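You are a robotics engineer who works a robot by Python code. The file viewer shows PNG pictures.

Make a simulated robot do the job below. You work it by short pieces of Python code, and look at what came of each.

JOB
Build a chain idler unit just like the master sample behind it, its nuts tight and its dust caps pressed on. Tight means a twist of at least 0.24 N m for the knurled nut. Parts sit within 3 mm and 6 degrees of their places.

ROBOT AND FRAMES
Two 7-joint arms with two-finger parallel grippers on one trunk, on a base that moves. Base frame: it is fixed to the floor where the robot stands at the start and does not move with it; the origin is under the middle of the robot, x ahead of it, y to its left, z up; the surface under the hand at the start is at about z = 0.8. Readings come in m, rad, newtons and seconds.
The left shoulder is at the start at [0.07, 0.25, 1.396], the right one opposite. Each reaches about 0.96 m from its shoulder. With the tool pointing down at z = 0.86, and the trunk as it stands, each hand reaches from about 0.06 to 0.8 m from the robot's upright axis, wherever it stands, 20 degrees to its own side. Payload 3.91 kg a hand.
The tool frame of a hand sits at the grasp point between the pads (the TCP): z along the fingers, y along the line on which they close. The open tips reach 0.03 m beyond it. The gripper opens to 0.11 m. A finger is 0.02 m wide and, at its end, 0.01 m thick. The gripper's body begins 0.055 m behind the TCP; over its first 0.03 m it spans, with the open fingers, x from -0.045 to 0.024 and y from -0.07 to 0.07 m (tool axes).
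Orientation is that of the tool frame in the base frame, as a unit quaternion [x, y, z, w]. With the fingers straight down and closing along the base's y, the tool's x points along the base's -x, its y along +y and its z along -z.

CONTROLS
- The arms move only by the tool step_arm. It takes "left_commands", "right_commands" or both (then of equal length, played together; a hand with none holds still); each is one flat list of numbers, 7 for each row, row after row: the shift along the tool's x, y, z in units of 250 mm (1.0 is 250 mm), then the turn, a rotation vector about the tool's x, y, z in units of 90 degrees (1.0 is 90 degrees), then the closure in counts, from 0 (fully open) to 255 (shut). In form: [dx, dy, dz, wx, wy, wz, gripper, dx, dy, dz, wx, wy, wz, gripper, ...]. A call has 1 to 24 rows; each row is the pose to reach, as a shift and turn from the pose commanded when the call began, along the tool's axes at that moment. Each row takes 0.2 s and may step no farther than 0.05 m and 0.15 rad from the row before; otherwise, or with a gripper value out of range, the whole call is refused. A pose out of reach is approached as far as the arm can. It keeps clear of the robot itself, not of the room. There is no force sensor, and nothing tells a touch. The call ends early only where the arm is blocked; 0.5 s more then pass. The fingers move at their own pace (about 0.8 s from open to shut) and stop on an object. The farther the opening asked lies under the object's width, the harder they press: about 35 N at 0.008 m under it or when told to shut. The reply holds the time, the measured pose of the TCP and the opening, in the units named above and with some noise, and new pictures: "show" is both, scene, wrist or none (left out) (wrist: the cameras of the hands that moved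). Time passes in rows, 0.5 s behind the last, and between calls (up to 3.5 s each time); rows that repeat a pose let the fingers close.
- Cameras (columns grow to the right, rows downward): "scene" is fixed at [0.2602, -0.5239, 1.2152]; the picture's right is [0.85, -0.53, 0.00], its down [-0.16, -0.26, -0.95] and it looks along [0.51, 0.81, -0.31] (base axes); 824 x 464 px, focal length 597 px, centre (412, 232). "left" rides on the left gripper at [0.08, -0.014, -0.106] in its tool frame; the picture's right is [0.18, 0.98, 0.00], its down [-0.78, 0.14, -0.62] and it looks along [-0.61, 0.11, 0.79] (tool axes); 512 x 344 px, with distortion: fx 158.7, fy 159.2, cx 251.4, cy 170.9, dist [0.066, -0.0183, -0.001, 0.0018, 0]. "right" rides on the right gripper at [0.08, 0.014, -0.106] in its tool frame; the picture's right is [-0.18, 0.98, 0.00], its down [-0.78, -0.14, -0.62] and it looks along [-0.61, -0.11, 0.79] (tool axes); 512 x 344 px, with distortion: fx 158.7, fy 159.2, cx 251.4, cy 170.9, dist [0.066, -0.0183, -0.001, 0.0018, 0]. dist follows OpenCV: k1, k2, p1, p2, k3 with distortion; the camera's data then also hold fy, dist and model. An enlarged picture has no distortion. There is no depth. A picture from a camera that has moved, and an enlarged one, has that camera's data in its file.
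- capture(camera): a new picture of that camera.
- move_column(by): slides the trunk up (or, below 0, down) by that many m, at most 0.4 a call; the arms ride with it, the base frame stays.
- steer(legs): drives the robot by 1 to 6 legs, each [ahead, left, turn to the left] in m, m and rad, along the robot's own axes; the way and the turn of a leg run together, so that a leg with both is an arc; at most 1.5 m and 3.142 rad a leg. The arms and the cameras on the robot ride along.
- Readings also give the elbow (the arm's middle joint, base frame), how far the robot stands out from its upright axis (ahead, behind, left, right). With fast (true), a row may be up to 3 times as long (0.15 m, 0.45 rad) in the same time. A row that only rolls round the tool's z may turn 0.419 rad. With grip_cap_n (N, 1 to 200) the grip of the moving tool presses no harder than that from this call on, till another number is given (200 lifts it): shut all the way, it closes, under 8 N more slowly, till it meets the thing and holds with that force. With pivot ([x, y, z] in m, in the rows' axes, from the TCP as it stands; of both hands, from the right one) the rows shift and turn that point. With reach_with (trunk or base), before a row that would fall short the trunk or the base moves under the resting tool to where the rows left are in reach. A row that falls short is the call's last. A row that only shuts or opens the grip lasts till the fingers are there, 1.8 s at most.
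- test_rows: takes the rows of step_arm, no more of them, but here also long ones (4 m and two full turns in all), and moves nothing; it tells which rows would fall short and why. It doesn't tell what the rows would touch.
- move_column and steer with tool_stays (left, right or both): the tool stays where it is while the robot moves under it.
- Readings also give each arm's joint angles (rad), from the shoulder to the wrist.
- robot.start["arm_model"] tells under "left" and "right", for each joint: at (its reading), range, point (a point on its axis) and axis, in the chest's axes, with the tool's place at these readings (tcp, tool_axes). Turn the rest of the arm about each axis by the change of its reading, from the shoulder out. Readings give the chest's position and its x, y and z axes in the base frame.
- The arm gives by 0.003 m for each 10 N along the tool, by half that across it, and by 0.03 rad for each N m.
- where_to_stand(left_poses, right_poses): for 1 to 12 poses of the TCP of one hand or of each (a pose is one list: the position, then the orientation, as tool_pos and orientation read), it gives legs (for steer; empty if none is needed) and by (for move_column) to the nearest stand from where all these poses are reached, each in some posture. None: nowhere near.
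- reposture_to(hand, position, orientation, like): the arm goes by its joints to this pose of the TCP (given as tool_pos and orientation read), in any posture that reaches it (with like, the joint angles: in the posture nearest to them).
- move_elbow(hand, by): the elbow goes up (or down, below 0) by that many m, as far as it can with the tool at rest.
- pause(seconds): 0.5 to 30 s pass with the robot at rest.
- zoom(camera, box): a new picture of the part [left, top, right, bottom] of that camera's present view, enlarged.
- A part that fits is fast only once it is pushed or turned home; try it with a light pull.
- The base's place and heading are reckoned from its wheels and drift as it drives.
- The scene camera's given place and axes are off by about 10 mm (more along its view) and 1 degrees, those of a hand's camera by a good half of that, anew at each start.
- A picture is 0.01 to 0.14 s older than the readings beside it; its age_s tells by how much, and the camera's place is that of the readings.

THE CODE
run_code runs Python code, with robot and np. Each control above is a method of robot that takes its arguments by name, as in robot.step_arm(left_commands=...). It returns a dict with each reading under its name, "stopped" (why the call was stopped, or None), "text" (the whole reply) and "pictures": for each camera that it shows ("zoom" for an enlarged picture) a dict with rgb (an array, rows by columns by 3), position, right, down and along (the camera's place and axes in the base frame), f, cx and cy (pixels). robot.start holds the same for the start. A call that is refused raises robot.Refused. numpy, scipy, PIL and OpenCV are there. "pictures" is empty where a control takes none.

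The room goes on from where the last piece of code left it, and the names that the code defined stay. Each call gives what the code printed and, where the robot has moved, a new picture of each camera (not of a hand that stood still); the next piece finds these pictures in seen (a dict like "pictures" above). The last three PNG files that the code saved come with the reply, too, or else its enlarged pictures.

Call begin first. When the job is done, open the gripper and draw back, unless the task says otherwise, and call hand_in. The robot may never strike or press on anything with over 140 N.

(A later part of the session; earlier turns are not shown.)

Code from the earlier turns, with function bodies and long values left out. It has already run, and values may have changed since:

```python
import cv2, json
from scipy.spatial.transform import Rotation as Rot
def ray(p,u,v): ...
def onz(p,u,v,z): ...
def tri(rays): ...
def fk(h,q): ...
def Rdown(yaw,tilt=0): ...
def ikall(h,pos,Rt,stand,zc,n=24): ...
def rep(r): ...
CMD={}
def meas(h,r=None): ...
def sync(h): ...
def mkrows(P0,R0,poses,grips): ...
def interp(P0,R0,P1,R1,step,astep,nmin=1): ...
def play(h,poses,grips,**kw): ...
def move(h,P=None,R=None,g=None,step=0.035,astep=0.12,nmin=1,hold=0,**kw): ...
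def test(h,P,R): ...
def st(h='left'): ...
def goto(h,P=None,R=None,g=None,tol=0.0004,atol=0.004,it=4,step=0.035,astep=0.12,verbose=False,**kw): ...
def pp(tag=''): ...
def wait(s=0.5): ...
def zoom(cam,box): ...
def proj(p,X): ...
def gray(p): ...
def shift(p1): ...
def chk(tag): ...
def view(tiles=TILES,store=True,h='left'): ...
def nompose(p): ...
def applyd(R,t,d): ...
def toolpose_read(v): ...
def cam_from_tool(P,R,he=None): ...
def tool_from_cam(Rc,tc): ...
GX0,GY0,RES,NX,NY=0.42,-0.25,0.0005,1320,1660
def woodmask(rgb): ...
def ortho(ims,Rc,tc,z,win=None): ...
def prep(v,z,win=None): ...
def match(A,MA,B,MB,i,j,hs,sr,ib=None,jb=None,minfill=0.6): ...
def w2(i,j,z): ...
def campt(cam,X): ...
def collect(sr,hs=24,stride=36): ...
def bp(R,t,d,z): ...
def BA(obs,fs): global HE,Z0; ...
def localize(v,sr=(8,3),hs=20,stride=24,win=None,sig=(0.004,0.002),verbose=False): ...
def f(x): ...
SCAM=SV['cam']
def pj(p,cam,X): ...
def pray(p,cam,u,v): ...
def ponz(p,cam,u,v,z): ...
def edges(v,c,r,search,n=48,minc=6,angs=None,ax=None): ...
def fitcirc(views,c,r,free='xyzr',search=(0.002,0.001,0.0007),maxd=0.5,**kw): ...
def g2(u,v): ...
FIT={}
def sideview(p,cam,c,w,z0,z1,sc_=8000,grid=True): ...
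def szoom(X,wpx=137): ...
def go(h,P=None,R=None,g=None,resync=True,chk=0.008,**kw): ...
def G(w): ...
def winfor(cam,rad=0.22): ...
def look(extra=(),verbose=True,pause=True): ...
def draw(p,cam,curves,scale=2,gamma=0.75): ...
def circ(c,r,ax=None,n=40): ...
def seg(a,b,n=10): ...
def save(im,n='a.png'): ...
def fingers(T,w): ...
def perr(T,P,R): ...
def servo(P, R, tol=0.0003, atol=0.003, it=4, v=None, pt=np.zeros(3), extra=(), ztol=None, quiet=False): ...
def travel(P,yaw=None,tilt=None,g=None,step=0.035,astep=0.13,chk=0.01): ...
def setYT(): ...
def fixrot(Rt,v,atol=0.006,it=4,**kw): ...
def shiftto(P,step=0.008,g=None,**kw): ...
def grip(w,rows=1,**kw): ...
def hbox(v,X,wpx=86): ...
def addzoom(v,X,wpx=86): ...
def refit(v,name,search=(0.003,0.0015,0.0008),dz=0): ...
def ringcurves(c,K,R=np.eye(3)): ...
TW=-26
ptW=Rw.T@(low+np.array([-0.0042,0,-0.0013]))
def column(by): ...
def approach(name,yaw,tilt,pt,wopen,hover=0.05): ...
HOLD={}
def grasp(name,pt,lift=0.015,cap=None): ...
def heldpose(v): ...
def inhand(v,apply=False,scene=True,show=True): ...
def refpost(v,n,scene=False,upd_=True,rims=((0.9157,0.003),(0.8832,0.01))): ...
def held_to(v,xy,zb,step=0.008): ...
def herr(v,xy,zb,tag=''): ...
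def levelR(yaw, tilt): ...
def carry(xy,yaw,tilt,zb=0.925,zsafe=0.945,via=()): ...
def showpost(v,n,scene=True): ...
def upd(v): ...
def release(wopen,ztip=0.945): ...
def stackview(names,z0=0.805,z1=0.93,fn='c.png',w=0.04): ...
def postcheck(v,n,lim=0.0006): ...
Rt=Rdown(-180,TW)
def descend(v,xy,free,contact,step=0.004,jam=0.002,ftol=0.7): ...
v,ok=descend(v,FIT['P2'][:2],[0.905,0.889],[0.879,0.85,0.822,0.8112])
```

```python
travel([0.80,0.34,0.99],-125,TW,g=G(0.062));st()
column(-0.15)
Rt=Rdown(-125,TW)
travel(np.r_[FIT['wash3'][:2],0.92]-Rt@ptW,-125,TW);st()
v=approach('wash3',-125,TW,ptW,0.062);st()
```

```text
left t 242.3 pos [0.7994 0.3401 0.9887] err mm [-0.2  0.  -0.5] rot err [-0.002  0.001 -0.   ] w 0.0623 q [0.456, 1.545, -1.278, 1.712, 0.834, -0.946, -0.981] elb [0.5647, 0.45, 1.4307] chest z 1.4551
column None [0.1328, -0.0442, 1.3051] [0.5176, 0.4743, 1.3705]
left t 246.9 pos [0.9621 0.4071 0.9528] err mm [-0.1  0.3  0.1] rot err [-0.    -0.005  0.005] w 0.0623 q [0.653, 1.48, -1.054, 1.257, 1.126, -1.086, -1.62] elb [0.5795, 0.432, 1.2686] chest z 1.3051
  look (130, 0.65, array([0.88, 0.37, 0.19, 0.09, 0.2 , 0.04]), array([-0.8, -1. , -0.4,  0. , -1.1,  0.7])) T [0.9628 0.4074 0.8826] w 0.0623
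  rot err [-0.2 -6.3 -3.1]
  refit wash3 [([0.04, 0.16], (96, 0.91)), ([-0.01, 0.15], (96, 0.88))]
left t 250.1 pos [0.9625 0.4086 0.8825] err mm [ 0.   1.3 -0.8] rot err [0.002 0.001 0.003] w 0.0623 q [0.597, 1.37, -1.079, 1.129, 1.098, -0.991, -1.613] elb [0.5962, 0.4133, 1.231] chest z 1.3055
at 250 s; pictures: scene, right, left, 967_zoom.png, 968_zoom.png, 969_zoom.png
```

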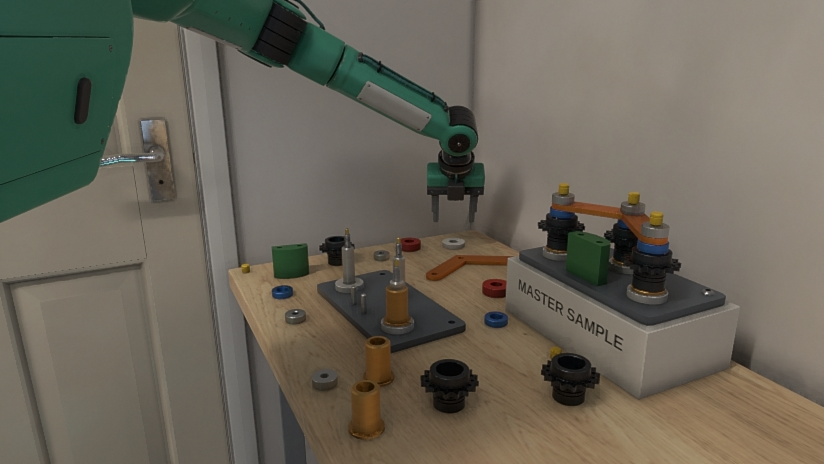

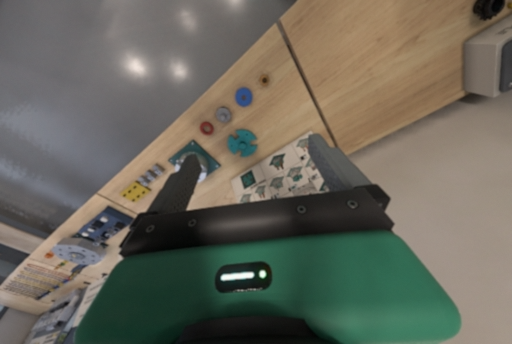

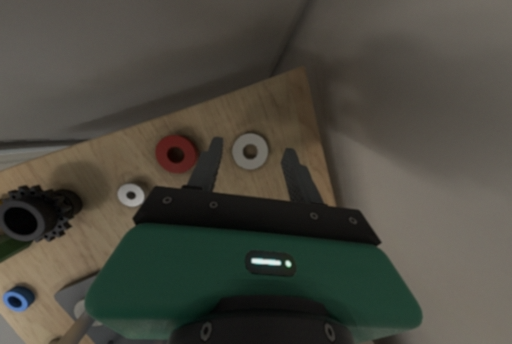

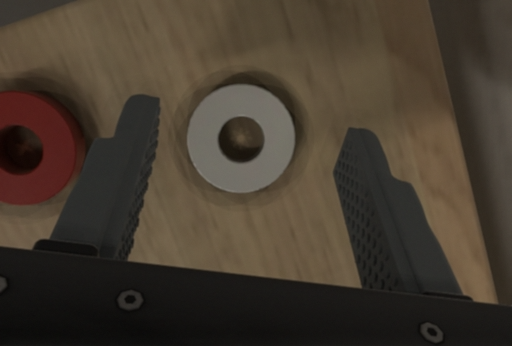

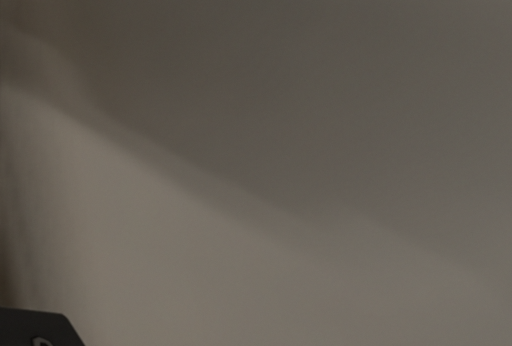

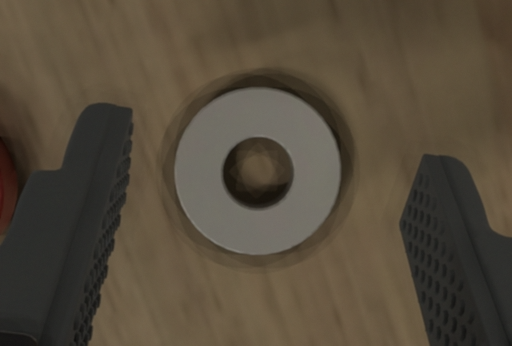

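```python
v=grasp('wash3',ptW);st()
v=carry(FIT['P3'][:2],3,TW,via=[(0.82,0.33,-90),(0.76,0.27,-30)]);postcheck(v,'P3');showpost(v,'P3');st()
```

```text
refit wash3 [([0.07, -0.01], (91, 0.81)), ([0.08, 0.03], (96, 0.91))]
  at grasp e [-0.01 -1.14  0.39] (112, 0.67)
  at grasp e [ 0.12 -0.63  0.31]
  refit wash3 [([0.0, -0.04], (96, 0.85)), ([-0.01, 0.01], (95, 0.76))]
  refit wash3 [([-0.01, -0.39], (95, 0.84)), ([-0.11, -0.4], (93, 0.4))]
  width 0.0469 hold c [-6.5794 -0.0882 33.5104] vs [-6.7949  0.     33.0096]
  in hand: shift [([0.02, 0.04], (37, 0.86)), ([-0.03, 0.15], (46, 0.41))] axis [-0.   0.6] w 0.0469
left t 257.8 pos [0.9635 0.4075 0.8471] err mm [ 0.7  1.4 -1.4] rot err [0.003 0.005 0.001] w 0.0469 q [0.606, 1.312, -1.129, 1.052, 1.096, -0.942, -1.614] elb [0.603, 0.4061, 1.2097] chest z 1.3052
  rot err [12.9  5.7 -1.5]
    zb 0.9450 part err mm [ 0.36 -1.06 -0.42] axis [-1.   0.1] w 0.0466 (673, 0.81)
  in hand: shift [([-0.6, -0.08], (40, 0.45)), ([-0.09, -0.11], (46, 0.59))] axis [-1.   0.1] w 0.0466
    zb 0.9250 part err mm [-0.32  0.27 -0.43] axis [-1.3  0.1] w 0.0466 (584, 0.78)
  post P3 [([-0.18, -0.12], (77, 0.65)), ([0.03, 0.04], (70, 0.76))]
left t 268.2 pos [0.7246 0.2245 0.9574] err mm [ 0.6  0.1 -0.3] rot err [ 0.001  0.002 -0.003] w 0.0466 q [0.546, 1.593, -1.037, 1.773, 1.827, -1.4, 0.735] elb [0.5597, 0.4508, 1.3024] chest z 1.3043
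at 268 s; pictures: scene, left, a.png, b.png
```

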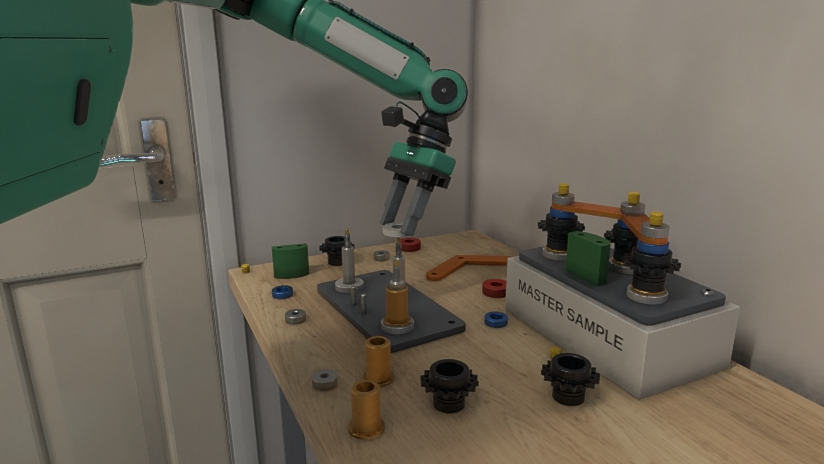

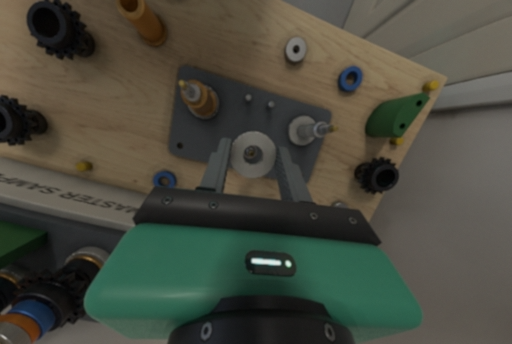

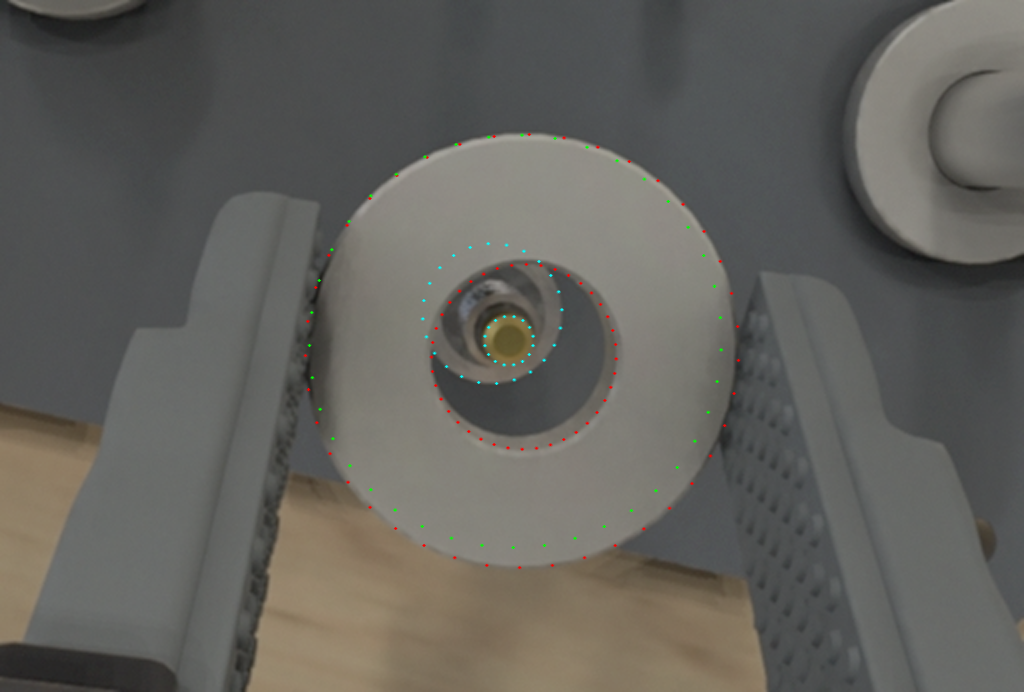

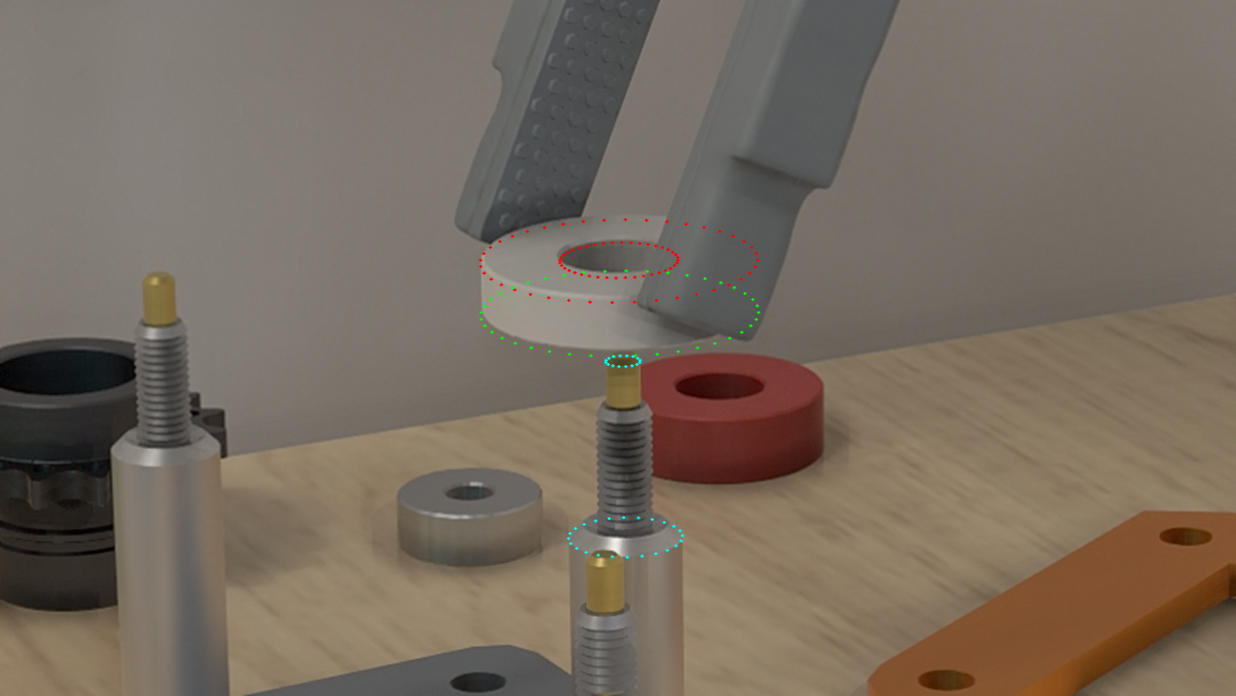

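```python
v,ok=descend(v,FIT['P3'][:2],[0.905,0.889],[0.879,0.85,0.822,0.8112]);showpost(v,'P3')
if ok: release(0.06)
st()
gc=(FIT['gA'][:2]+FIT['gB'][:2])/2;gd=FIT['gB'][:2]-FIT['gA'][:2];gy=np.degrees(np.arctan2(gd[1],gd[0]));print(gc,gy,np.linalg.norm(gd))
travel([0.68,0.36,0.99],gy,0,g=G(0.05));st()
travel([*gc,0.94],gy,0);st()
v=look();upd(v);p=addzoom(v,[*gc,0.856],110)
for n in('gA','gB'):
    x,q=fitcirc([v],FIT[n][:3],0.0043,free='xy',search=(0.002,0.001,0.0007));print(n,(x[:2]-FIT[n][:2])*1000,q)
i=int((gc[0]-GX0)/RES);j=int((gc[1]-GY0)/RES)
o=ortho([p],*v['cam'],0.8558,(i-90,i+90,j-90,j+90))[0]
o=cv2.resize(np.clip(o*1.6,0,255).astype(np.uint8),None,fx=5,fy=5,interpolation=cv2.INTER_CUBIC)
M=cv2.getRotationMatrix2D((450,450),-gy,1);save(cv2.warpAffine(o,M,(900,900)),'c.png')
```

```text
free zb 0.9050 part err mm [-1.29  0.1   0.49] axis [-0.9  0.1] w 0.0466 (531, 0.75)
   free zb 0.8890 part err mm [ 1.24 -0.21  0.05] axis [-1.1  0. ] w 0.0466 (488, 0.75)
   free zb 0.8900 part err mm [ 0.22  0.07 -0.1 ] axis [-0.9 -0.1] w 0.0466 (500, 0.75)
   in zb 0.8790 part err mm [ 0.08 -0.24  0.03] axis [-0.8 -0.3] w 0.0466 (467, 0.72)
  in hand: shift [([-0.51, -0.2], (41, 0.46)), ([0.01, -0.09], (47, 0.43))] axis [-0.8 -0.3] w 0.0466
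   in zb 0.8500 part err mm [-0.15 -0.31 -0.42] axis [-1.4 -0.5] w 0.0466 (387, 0.7)
  in hand: shift [([-0.42, -0.49], (36, 0.47)), ([0.01, -0.12], (47, 0.45))] axis [-1.4 -0.5] w 0.0466
   in zb 0.8220 part err mm [-0.32 -0.24  0.26] axis [-1.5 -0.4] w 0.0466 (281, 0.68)
  in hand: shift [([-0.54, -0.12], (40, 0.45)), ([-0.03, -0.12], (46, 0.52))] axis [-1.5 -0.4] w 0.0466
   in zb 0.8112 part err mm [-0.05 -0.34  0.59] axis [ 1.  -2.6] w 0.0466 (234, 0.6)
  in hand: shift [([-0.55, 0.01], (37, 0.41)), ([-0.04, -0.08], (40, 0.5))] axis [ 1.  -2.6] w 0.0466
left t 284.5 pos [0.7252 0.2248 0.9759] err mm [ 0.9  0.6 -1.1] rot err [-0.003 -0.006 -0.004] w 0.0598 q [0.667, 1.62, -1.121, 1.799, 1.84, -1.428, 0.742] elb [0.5529, 0.4522, 1.3101] chest z 1.3037
[0.6215 0.4486] -17.130484215374853 0.035923980828911795
left t 286.3 pos [0.6796 0.3605 0.9884] err mm [-0.2  0.2 -0.6] rot err [-0.006 -0.001  0.004] w 0.0495 q [0.648, 2.061, -1.424, 2.035, 1.667, -0.773, 0.262] elb [0.4439, 0.4829, 1.4413] chest z 1.3037
left t 287.8 pos [0.6219 0.4471 0.9422] err mm [ 0.2 -0.6  0.9] rot err [ 0.001 -0.     0.001] w 0.0495 q [0.658, 2.1, -1.719, 1.946, 1.742, -0.534, 0.007] elb [0.429, 0.4865, 1.4467] chest z 1.3037
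  look (270, 0.69, array([0.3 , 0.36, 0.09, 0.09, 0.09, 0.08]), array([-0.9, -0.7,  0.7,  1. ,  0.4, -0.2])) T [0.6216 0.4477 0.9417] w 0.0495
gA [-0.035   0.0907] (135, 0.76)
gB [-0.0263  0.1036] (96, 0.9)
at 288 s; pictures: scene, left, a.png, b.png, c.png
```

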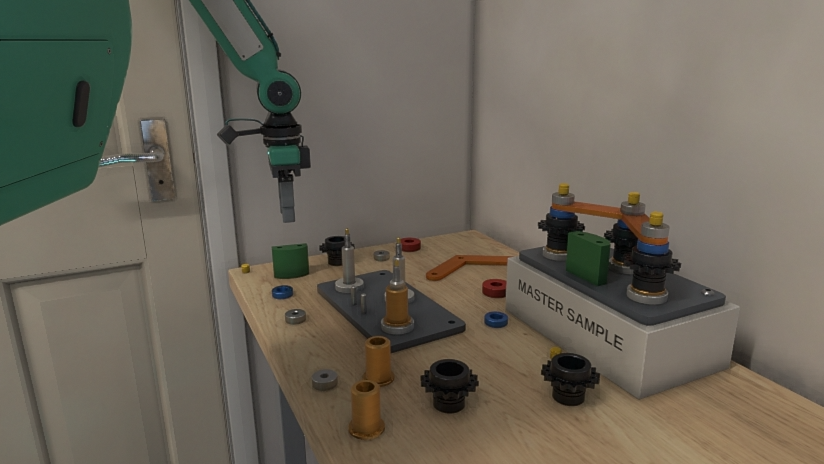

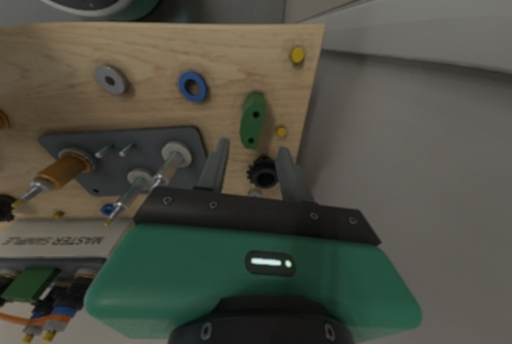

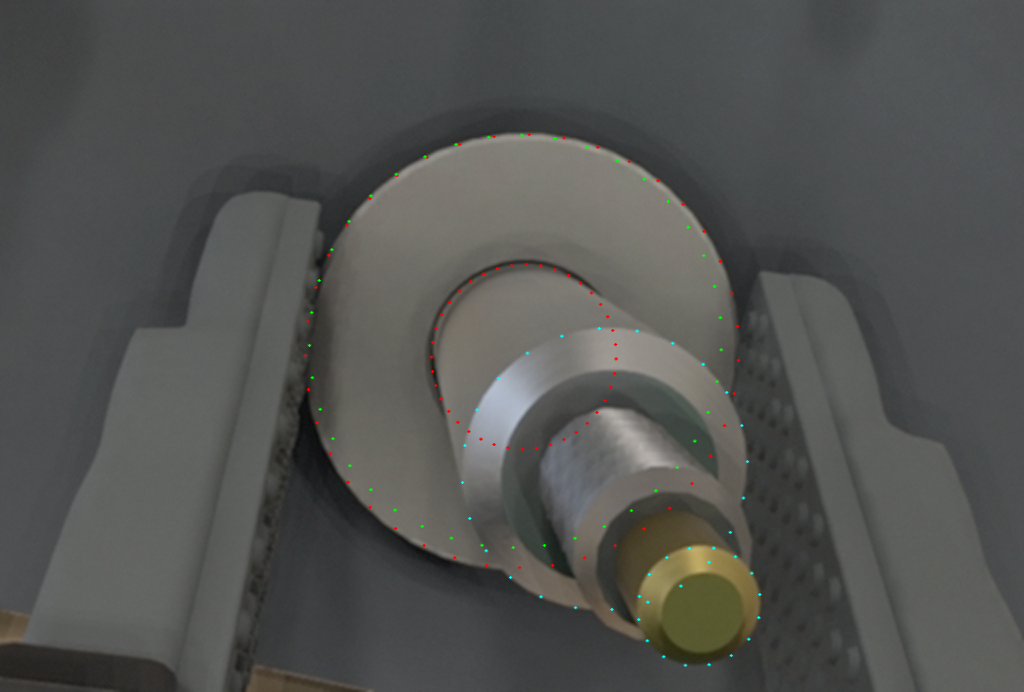

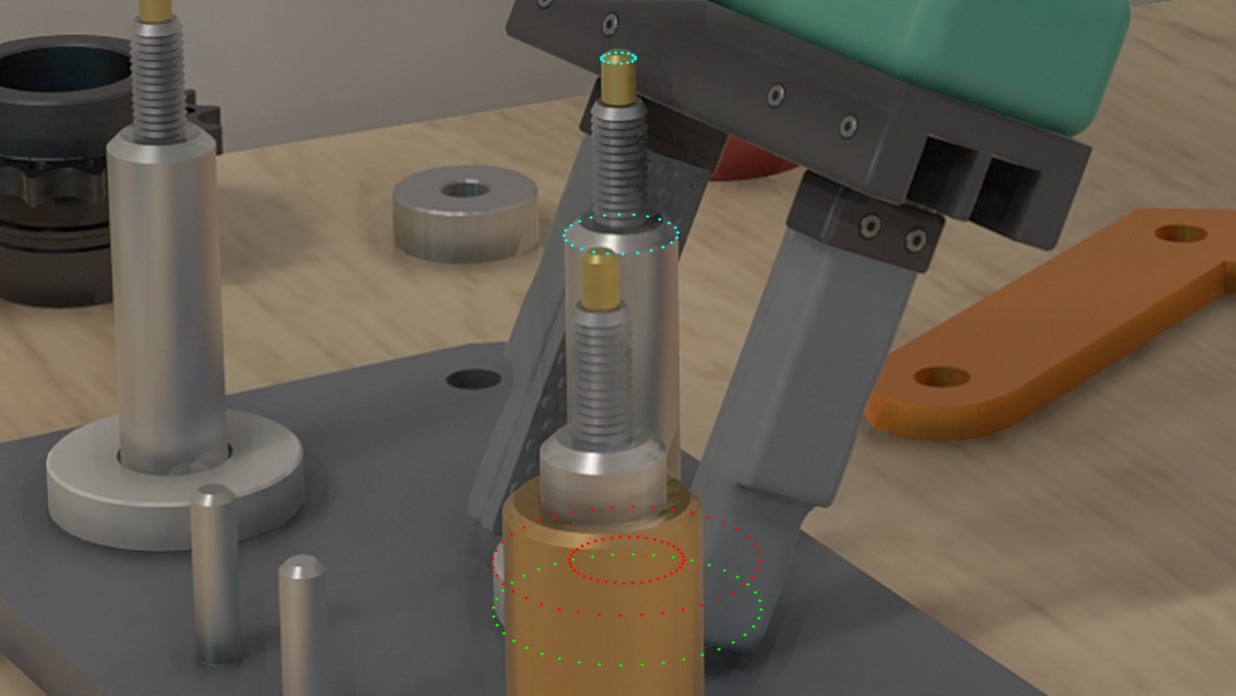

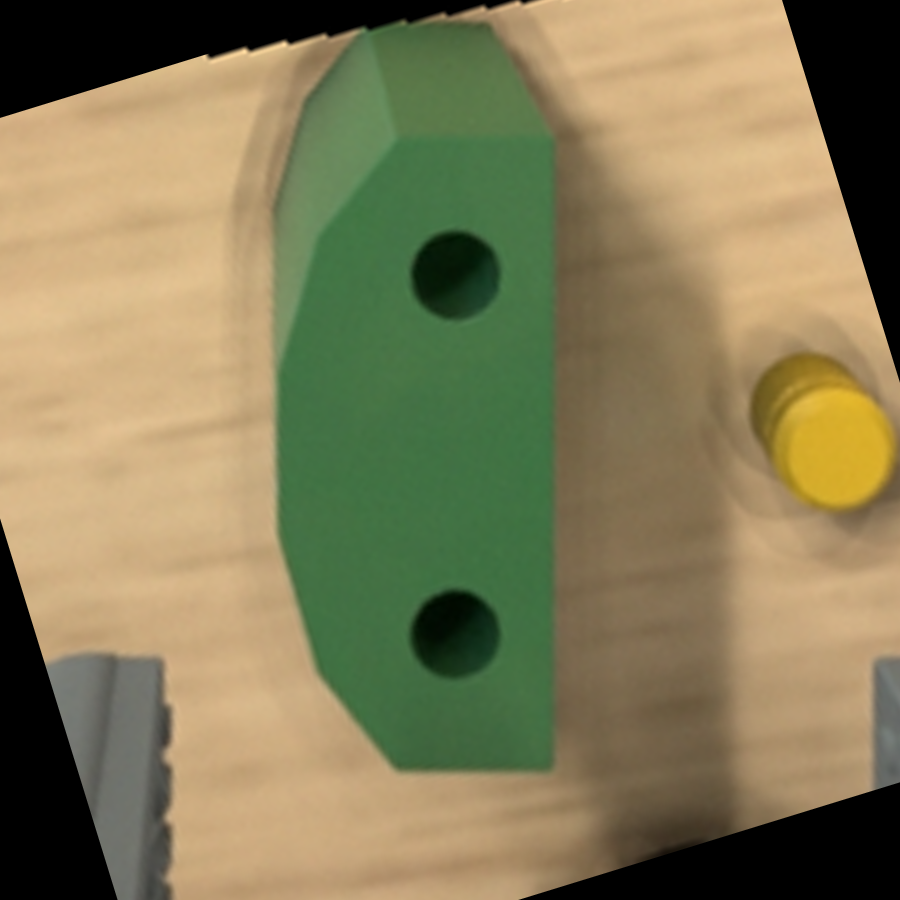

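```python
def Rz(a): return Rot.from_euler('z',a,degrees=True).as_matrix()
def rigid2(A,B):
    ma,mb=A.mean(0),B.mean(0);a=A-ma;b=B-mb
    th=np.arctan2((a[:,0]*b[:,1]-a[:,1]*b[:,0]).sum(),(a*b).sum());R=Rz(np.degrees(th))
    return np.degrees(th),mb-R[:2,:2]@ma
def featfit(v,feats,c,Rp,wpx=110,search=(0.002,0.001,0.0007),zoomeach=False):
    out=[];ims=[]
    for k,(f,r_) in enumerate(feats):
        X=c+Rp@f
        if k==0 or zoomeach: ims.append(addzoom(v,X if zoomeach else c+Rp@np.mean([f for f,_ in feats],0),wpx))
        x,q=fitcirc([dict(cam=v['cam'],ims=ims[-1:])],X,r_,free='xy',search=search);out.append((x[:3],x[:3]-X,q))
    print('  feats',[((d[:2]*1000).round(2).tolist(),q) for x,d,q in out])
    return out,ims
GF=[(np.array([-0.018,0,0.0558]),0.0043),(np.array([0.018,0,0.0558]),0.0043)]
ptG=np.array([0,0.0041,0.064])
upd(v);v=fixrot(Rdown(gy),v,ztol=0.008)
for dz in (0.03,0):
    shiftto(np.r_[gc,0.8+dz]-v['T'][1]@ptG,step=0.01);v=look(verbose=False);upd(v)
    o,_=featfit(v,GF,np.r_[gc,0.8],Rz(gy));print((v['T'][0]+v['T'][1]@ptG-np.r_[gc,0.8+dz])*1000)
    assert max(np.linalg.norm(d) for x,d,q in o)<0.001
grip(0);v=look(verbose=False);o,_=featfit(v,GF,np.r_[gc,0.8],Rz(gy))
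th,t=rigid2(np.array([f[:2] for f,_ in GF]),np.array([x[:2] for x,d,q in o]));print(th,t,v['w'])
P,R=v['T'];HOLD.update(name='green',K=None,c=R.T@(np.r_[t,0.8]-P),R=R.T@Rz(th));print(HOLD)
shiftto(CMD['left'][0]+[0,0,0.015],step=0.005);v=look(verbose=False);upd(v)
o,ims=featfit(v,GF,*heldpose(v))
outl=np.array([[-0.0318,0.0098],[0.0318,0.0098],[0.0318,-0.0058],[0.022,-0.0137],[0.008,-0.0178],[-0.008,-0.0178],[-0.022,-0.0137],[-0.0318,-0.0058],[-0.0318,0.0098]])
def gcurves(c,Rp):
    cur=[(circ(c+Rp@f,r_,(Rp[:,0],Rp[:,1]),16),(255,0,0)) for f,r_ in GF]
    for z in (0,0.0558): cur.append((c+np.vstack([seg([*a,z],[*b,z],6) for a,b in zip(outl[:-1],outl[1:])])@Rp.T,(255,255,0)))
    return cur
c,Rp=heldpose(v);save(draw(ims[0],v['cam'],gcurves(c,Rp)),'a.png');save(draw(szoom(c+[0,0,0.028]),SCAM,gcurves(c,Rp),1.5),'b.png')
```

```text
feats [([-0.05, 0.07], (48, 0.54)), ([-0.14, 0.15], (48, 0.75))]
[-0.0348 -0.5003 -1.6849]
  feats [([-0.03, -0.08], (48, 0.5)), ([-0.18, 0.13], (48, 0.56))]
[ 0.1508 -0.0565  0.1581]
  feats [([-0.27, 0.01], (48, 0.44)), ([-0.42, 0.01], (48, 0.54))]
-17.205200632667616 [0.6211 0.4486] 0.0275
{'name': 'green', 'K': None, 'c': array([0.0009, 0.0038, 0.0642]), 'R': array([[-1.    , -0.0039,  0.0004],
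       [-0.0039,  1.    ,  0.0026],
       [-0.0004,  0.0026, -1.    ]])}
  feats [([0.06, -0.05], (48, 0.5)), ([-0.04, 0.0], (48, 0.52))]
at 295 s; pictures: scene, left, a.png, b.png
```

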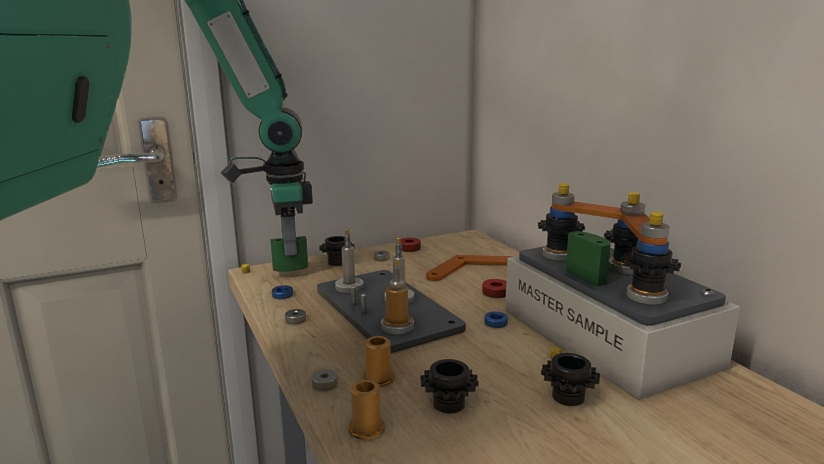

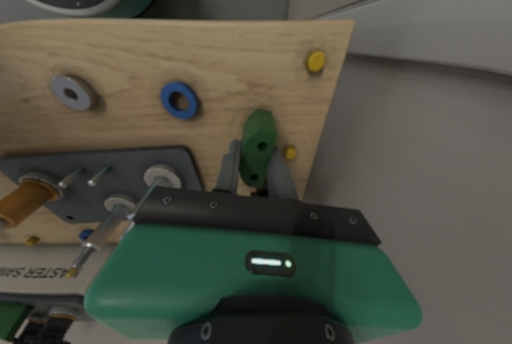

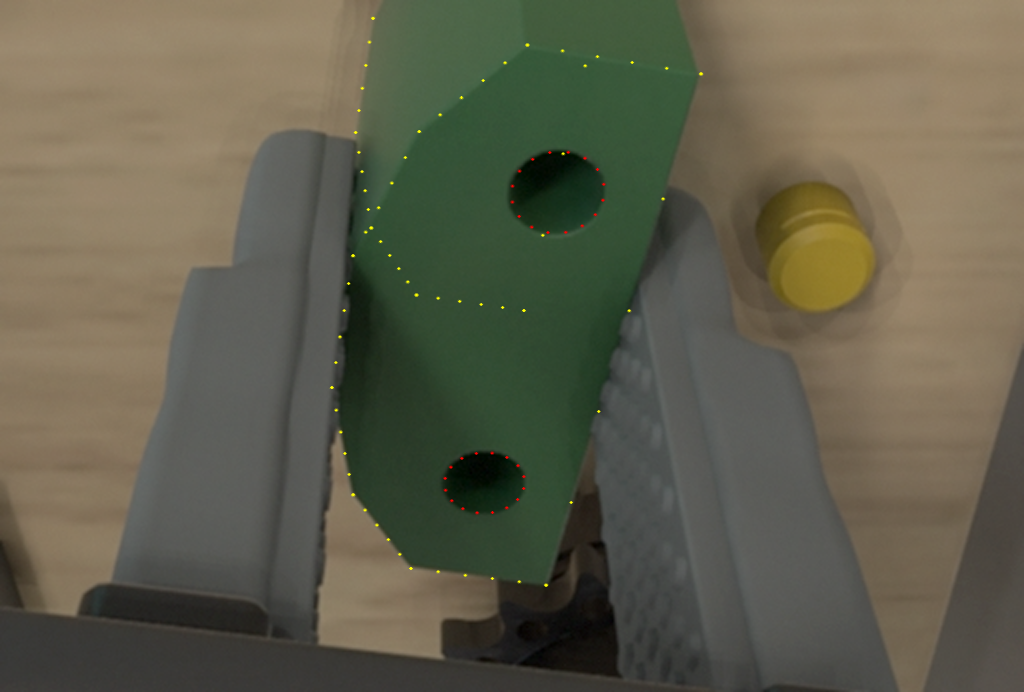

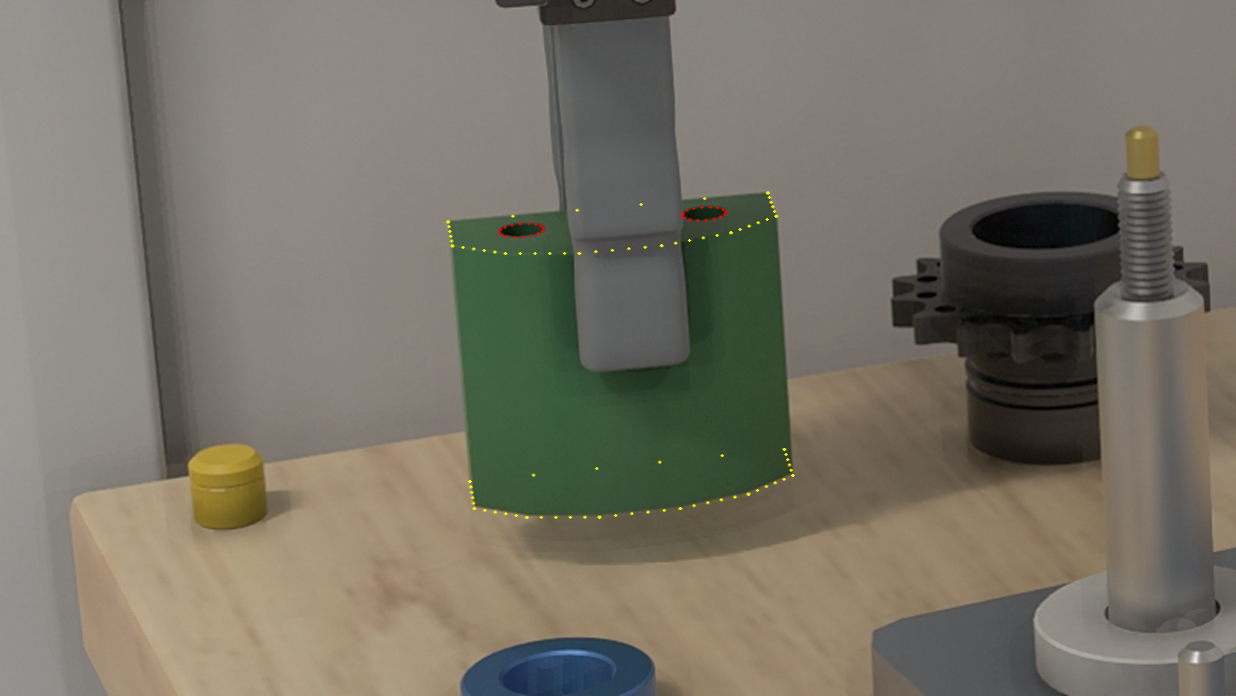

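```python
pc=(FIT['pinR'][:2]+FIT['pinL'][:2])/2;pd=FIT['pinL'][:2]-FIT['pinR'][:2];py=np.degrees(np.arctan2(pd[1],pd[0]));print(pc,py,np.linalg.norm(pd))
column(0.12)
P=CMD['left'][0].copy();P[2]=1.0;travel(P);st()
travel([0.64,0.33,1.0],30,0);st()
Rt=Rz(py)@HOLD['R'].T
travel(np.r_[pc,0.936]-Rt@HOLD['c'],py+0.2,0);st()
v=look();upd(v);v=fixrot(Rt,v,ztol=0.008)
held_to(v,pc,0.88,step=0.012);v=look();upd(v);herr(v,pc,0.88)
for n in('pinR','pinL'):
    vs=[v,dict(cam=SCAM,scene=True,ims=[szoom(FIT[n][:3])])]
    x,q=fitcirc(vs,FIT[n][:3],0.004,free='xy',search=(0.0015,0.001,0.0007));print(n,(x[:2]-FIT[n][:2])*1000,q)
c,Rp=heldpose(v);print(Rot.from_matrix(Rp@Rz(py).T).as_rotvec()*1000)
o,ims=featfit(v,GF,c,Rp)
pins=[(circ(FIT[n][:3],0.004,n=14),(0,255,255)) for n in('pinR','pinL')]
save(draw(addzoom(v,c,130),v['cam'],gcurves(c,Rp)+pins),'a.png');save(draw(szoom(c+[0,0,0.005],170),SCAM,gcurves(c,Rp)+pins,1.5),'b.png')
```

```text
[0.6439 0.2272] 87.0372252523724 0.03587760392377831
column None [0.1328, -0.0424, 1.4222] [0.5388, 0.4694, 1.4314]
left t 299.3 pos [0.6189 0.446  1.0036] err mm [-0.3  0.4  1.4] rot err [-0.001  0.    -0.003] w 0.0275 q [0.634, 1.97, -1.799, 1.876, 1.672, -0.419, 0.08] elb [0.4648, 0.4875, 1.5331] chest z 1.4222
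left t 302.1 pos [0.6393 0.3284 0.9993] err mm [-0.3 -0.6 -0.3] rot err [-0.002 -0.003 -0.002] w 0.0275 q [0.691, 1.854, -1.682, 2.035, 1.264, -0.606, 1.443] elb [0.4942, 0.4848, 1.4935] chest z 1.4263
left t 304.3 pos [0.6486 0.2276 1.0008] err mm [ 0.3 -0.1  0.3] rot err [0.    0.    0.002] w 0.0275 q [0.785, 1.7, -1.627, 2.131, 1.126, -0.829, 2.719] elb [0.5309, 0.4684, 1.4485] chest z 1.4263
  look (577, 0.48, array([0.12, 0.09, 0.07, 0.03, 0.05, 0.02]), array([-0.3, -0.3,  0.5,  0.7, -0. , -0.2])) T [0.6487 0.2279 1.0006] w 0.0275
  look (444, 0.48, array([0.12, 0.09, 0.07, 0.03, 0.05, 0.02]), array([-0.4,  0.1, -0.8,  1. , -0.6,  0.6])) T [0.6473 0.2272 0.9442] w 0.0275
    zb 0.8800 part err mm [-0.49 -0.6   0.06] axis [-2.  -1.1] w 0.0275 (444, 0.48)
pinR [-0.0599 -0.0428] (68, 0.62)
pinL [0.104  0.1766] (43, 0.58)
[ 1.0517 -2.0297 -0.0115]
  feats [([-0.03, 0.07], (47, 0.49)), ([-0.01, -0.04], (48, 0.6))]
at 307 s; pictures: scene, right, left, a.png, b.png
```

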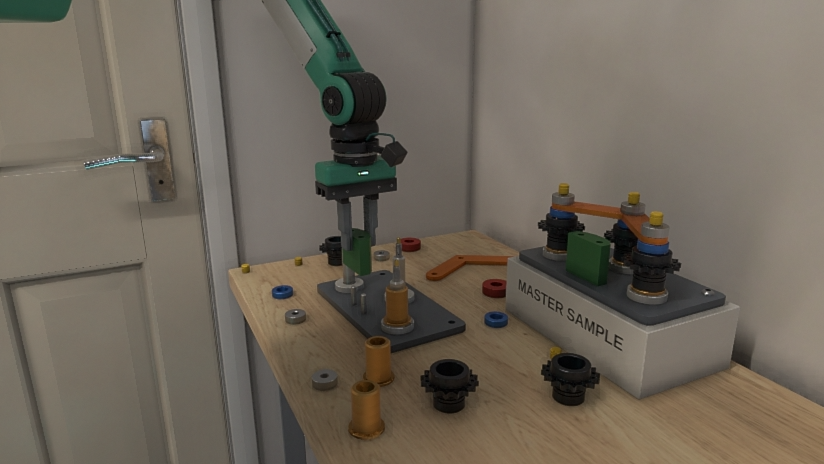

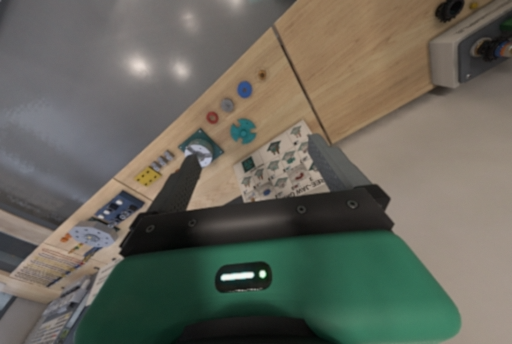

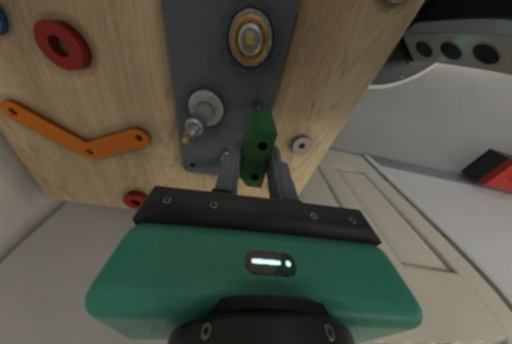

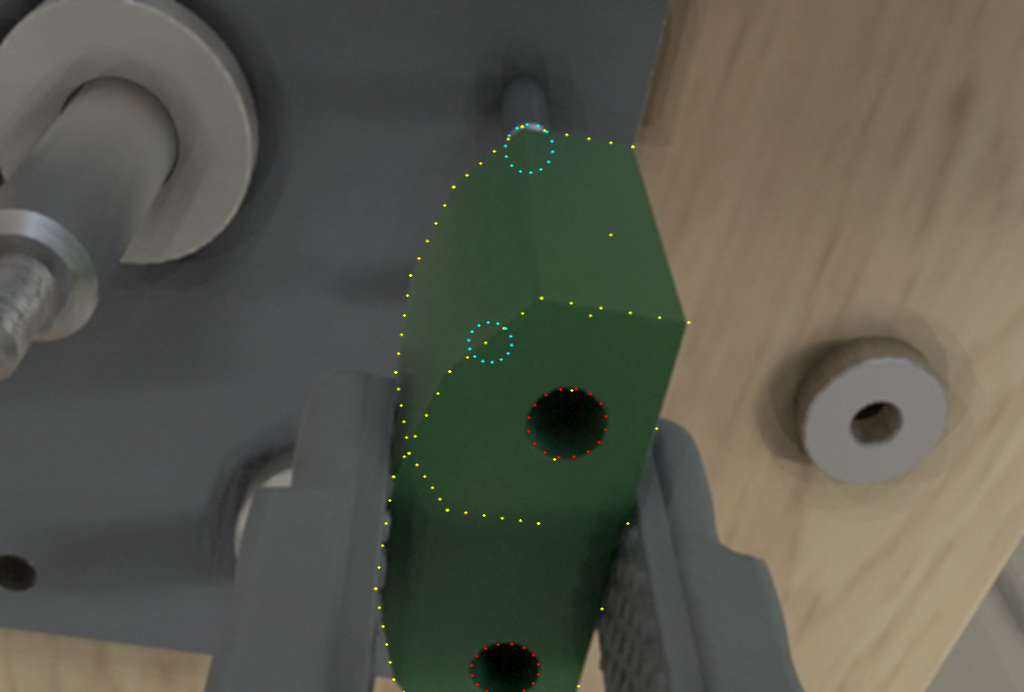

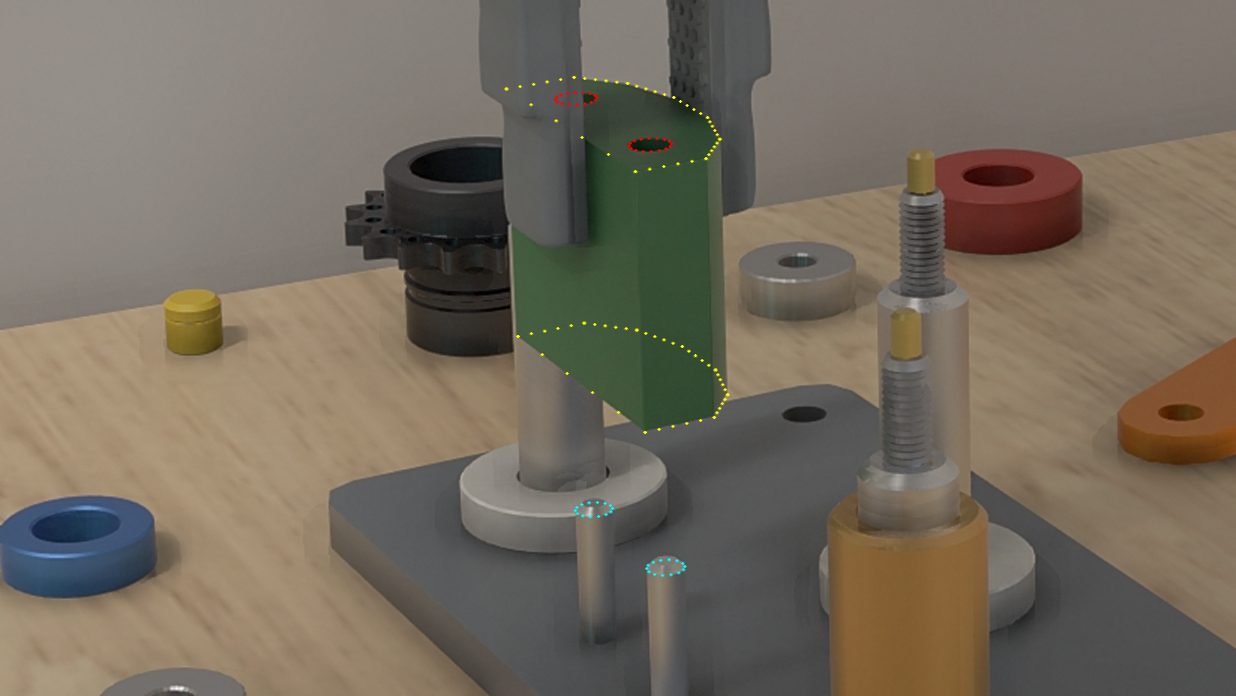

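```python
def descend2(v,xy,free,contact,feats,step=0.003,jam=0.002,ftol=0.6,**kw):
    for zb in free:
        held_to(v,xy,zb);v=look(verbose=False);upd(v);e=herr(v,xy,zb,'free')
    for k in range(5):
        if not free or np.linalg.norm(e[:2])<ftol: break
        zb=free[-1]+(0.001 if k%2==0 else 0);held_to(v,xy,zb);v=look(verbose=False);upd(v);e=herr(v,xy,zb,'free')
    R=v['T'][1]
    for zb in contact:
        shiftto(np.r_[xy,zb]-R@HOLD['c'],step=step);v=look(verbose=False);e=herr(v,xy,zb,'in')
        o,_=featfit(v,feats,*heldpose(v),**kw)
        if e[2]>jam*1000 or min(np.linalg.norm(d) for x,d,q in o)>0.001:
            print('  JAM?');return v,False
    return v,True
v,ok=descend2(v,pc,[0.858,0.847],[0.839,0.828,0.811],GF)
c,Rp=heldpose(v);save(draw(szoom(c+[0,0,0.03],170),SCAM,gcurves(c,Rp),1.5),'b.png')
if ok: release(0.045)
st()
save(draw(szoom([*pc,0.84],170),SCAM,gcurves(np.r_[pc,0.812],Rz(py)),1.5),'c.png')
```

```text
free zb 0.8580 part err mm [0.2  0.4  1.19] axis [-2.2 -1.1] w 0.0275 (389, 0.57)
   free zb 0.8470 part err mm [-0.19  0.33  0.03] axis [-2.2 -1.1] w 0.0275 (346, 0.55)
   in zb 0.8390 part err mm [-0.11 -0.1   0.01] axis [-2.6 -1. ] w 0.0275 (332, 0.54)
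  feats [([-0.02, 0.09], (46, 0.46)), ([-0.0, -0.04], (48, 0.58))]
   in zb 0.8280 part err mm [ 0.42  0.24 -0.13] axis [-1.5  0.9] w 0.0275 (299, 0.55)
  feats [([-0.0, 0.1], (47, 0.53)), ([0.01, -0.05], (48, 0.6))]
   in zb 0.8110 part err mm [0.47 0.16 1.08] axis [-0.7 -1.1] w 0.0275 (276, 0.55)
  feats [([-0.07, -0.15], (46, 0.28)), ([-0.07, 0.05], (48, 0.6))]
left t 318.2 pos [0.6479 0.2297 0.977 ] err mm [0.1 1.9 0. ] rot err [ 0.001  0.004 -0.001] w 0.0455 q [0.709, 1.651, -1.599, 2.084, 1.093, -0.787, 2.745] elb [0.5454, 0.4627, 1.4357] chest z 1.4247
at 318 s; pictures: scene, left, b.png, c.png
```

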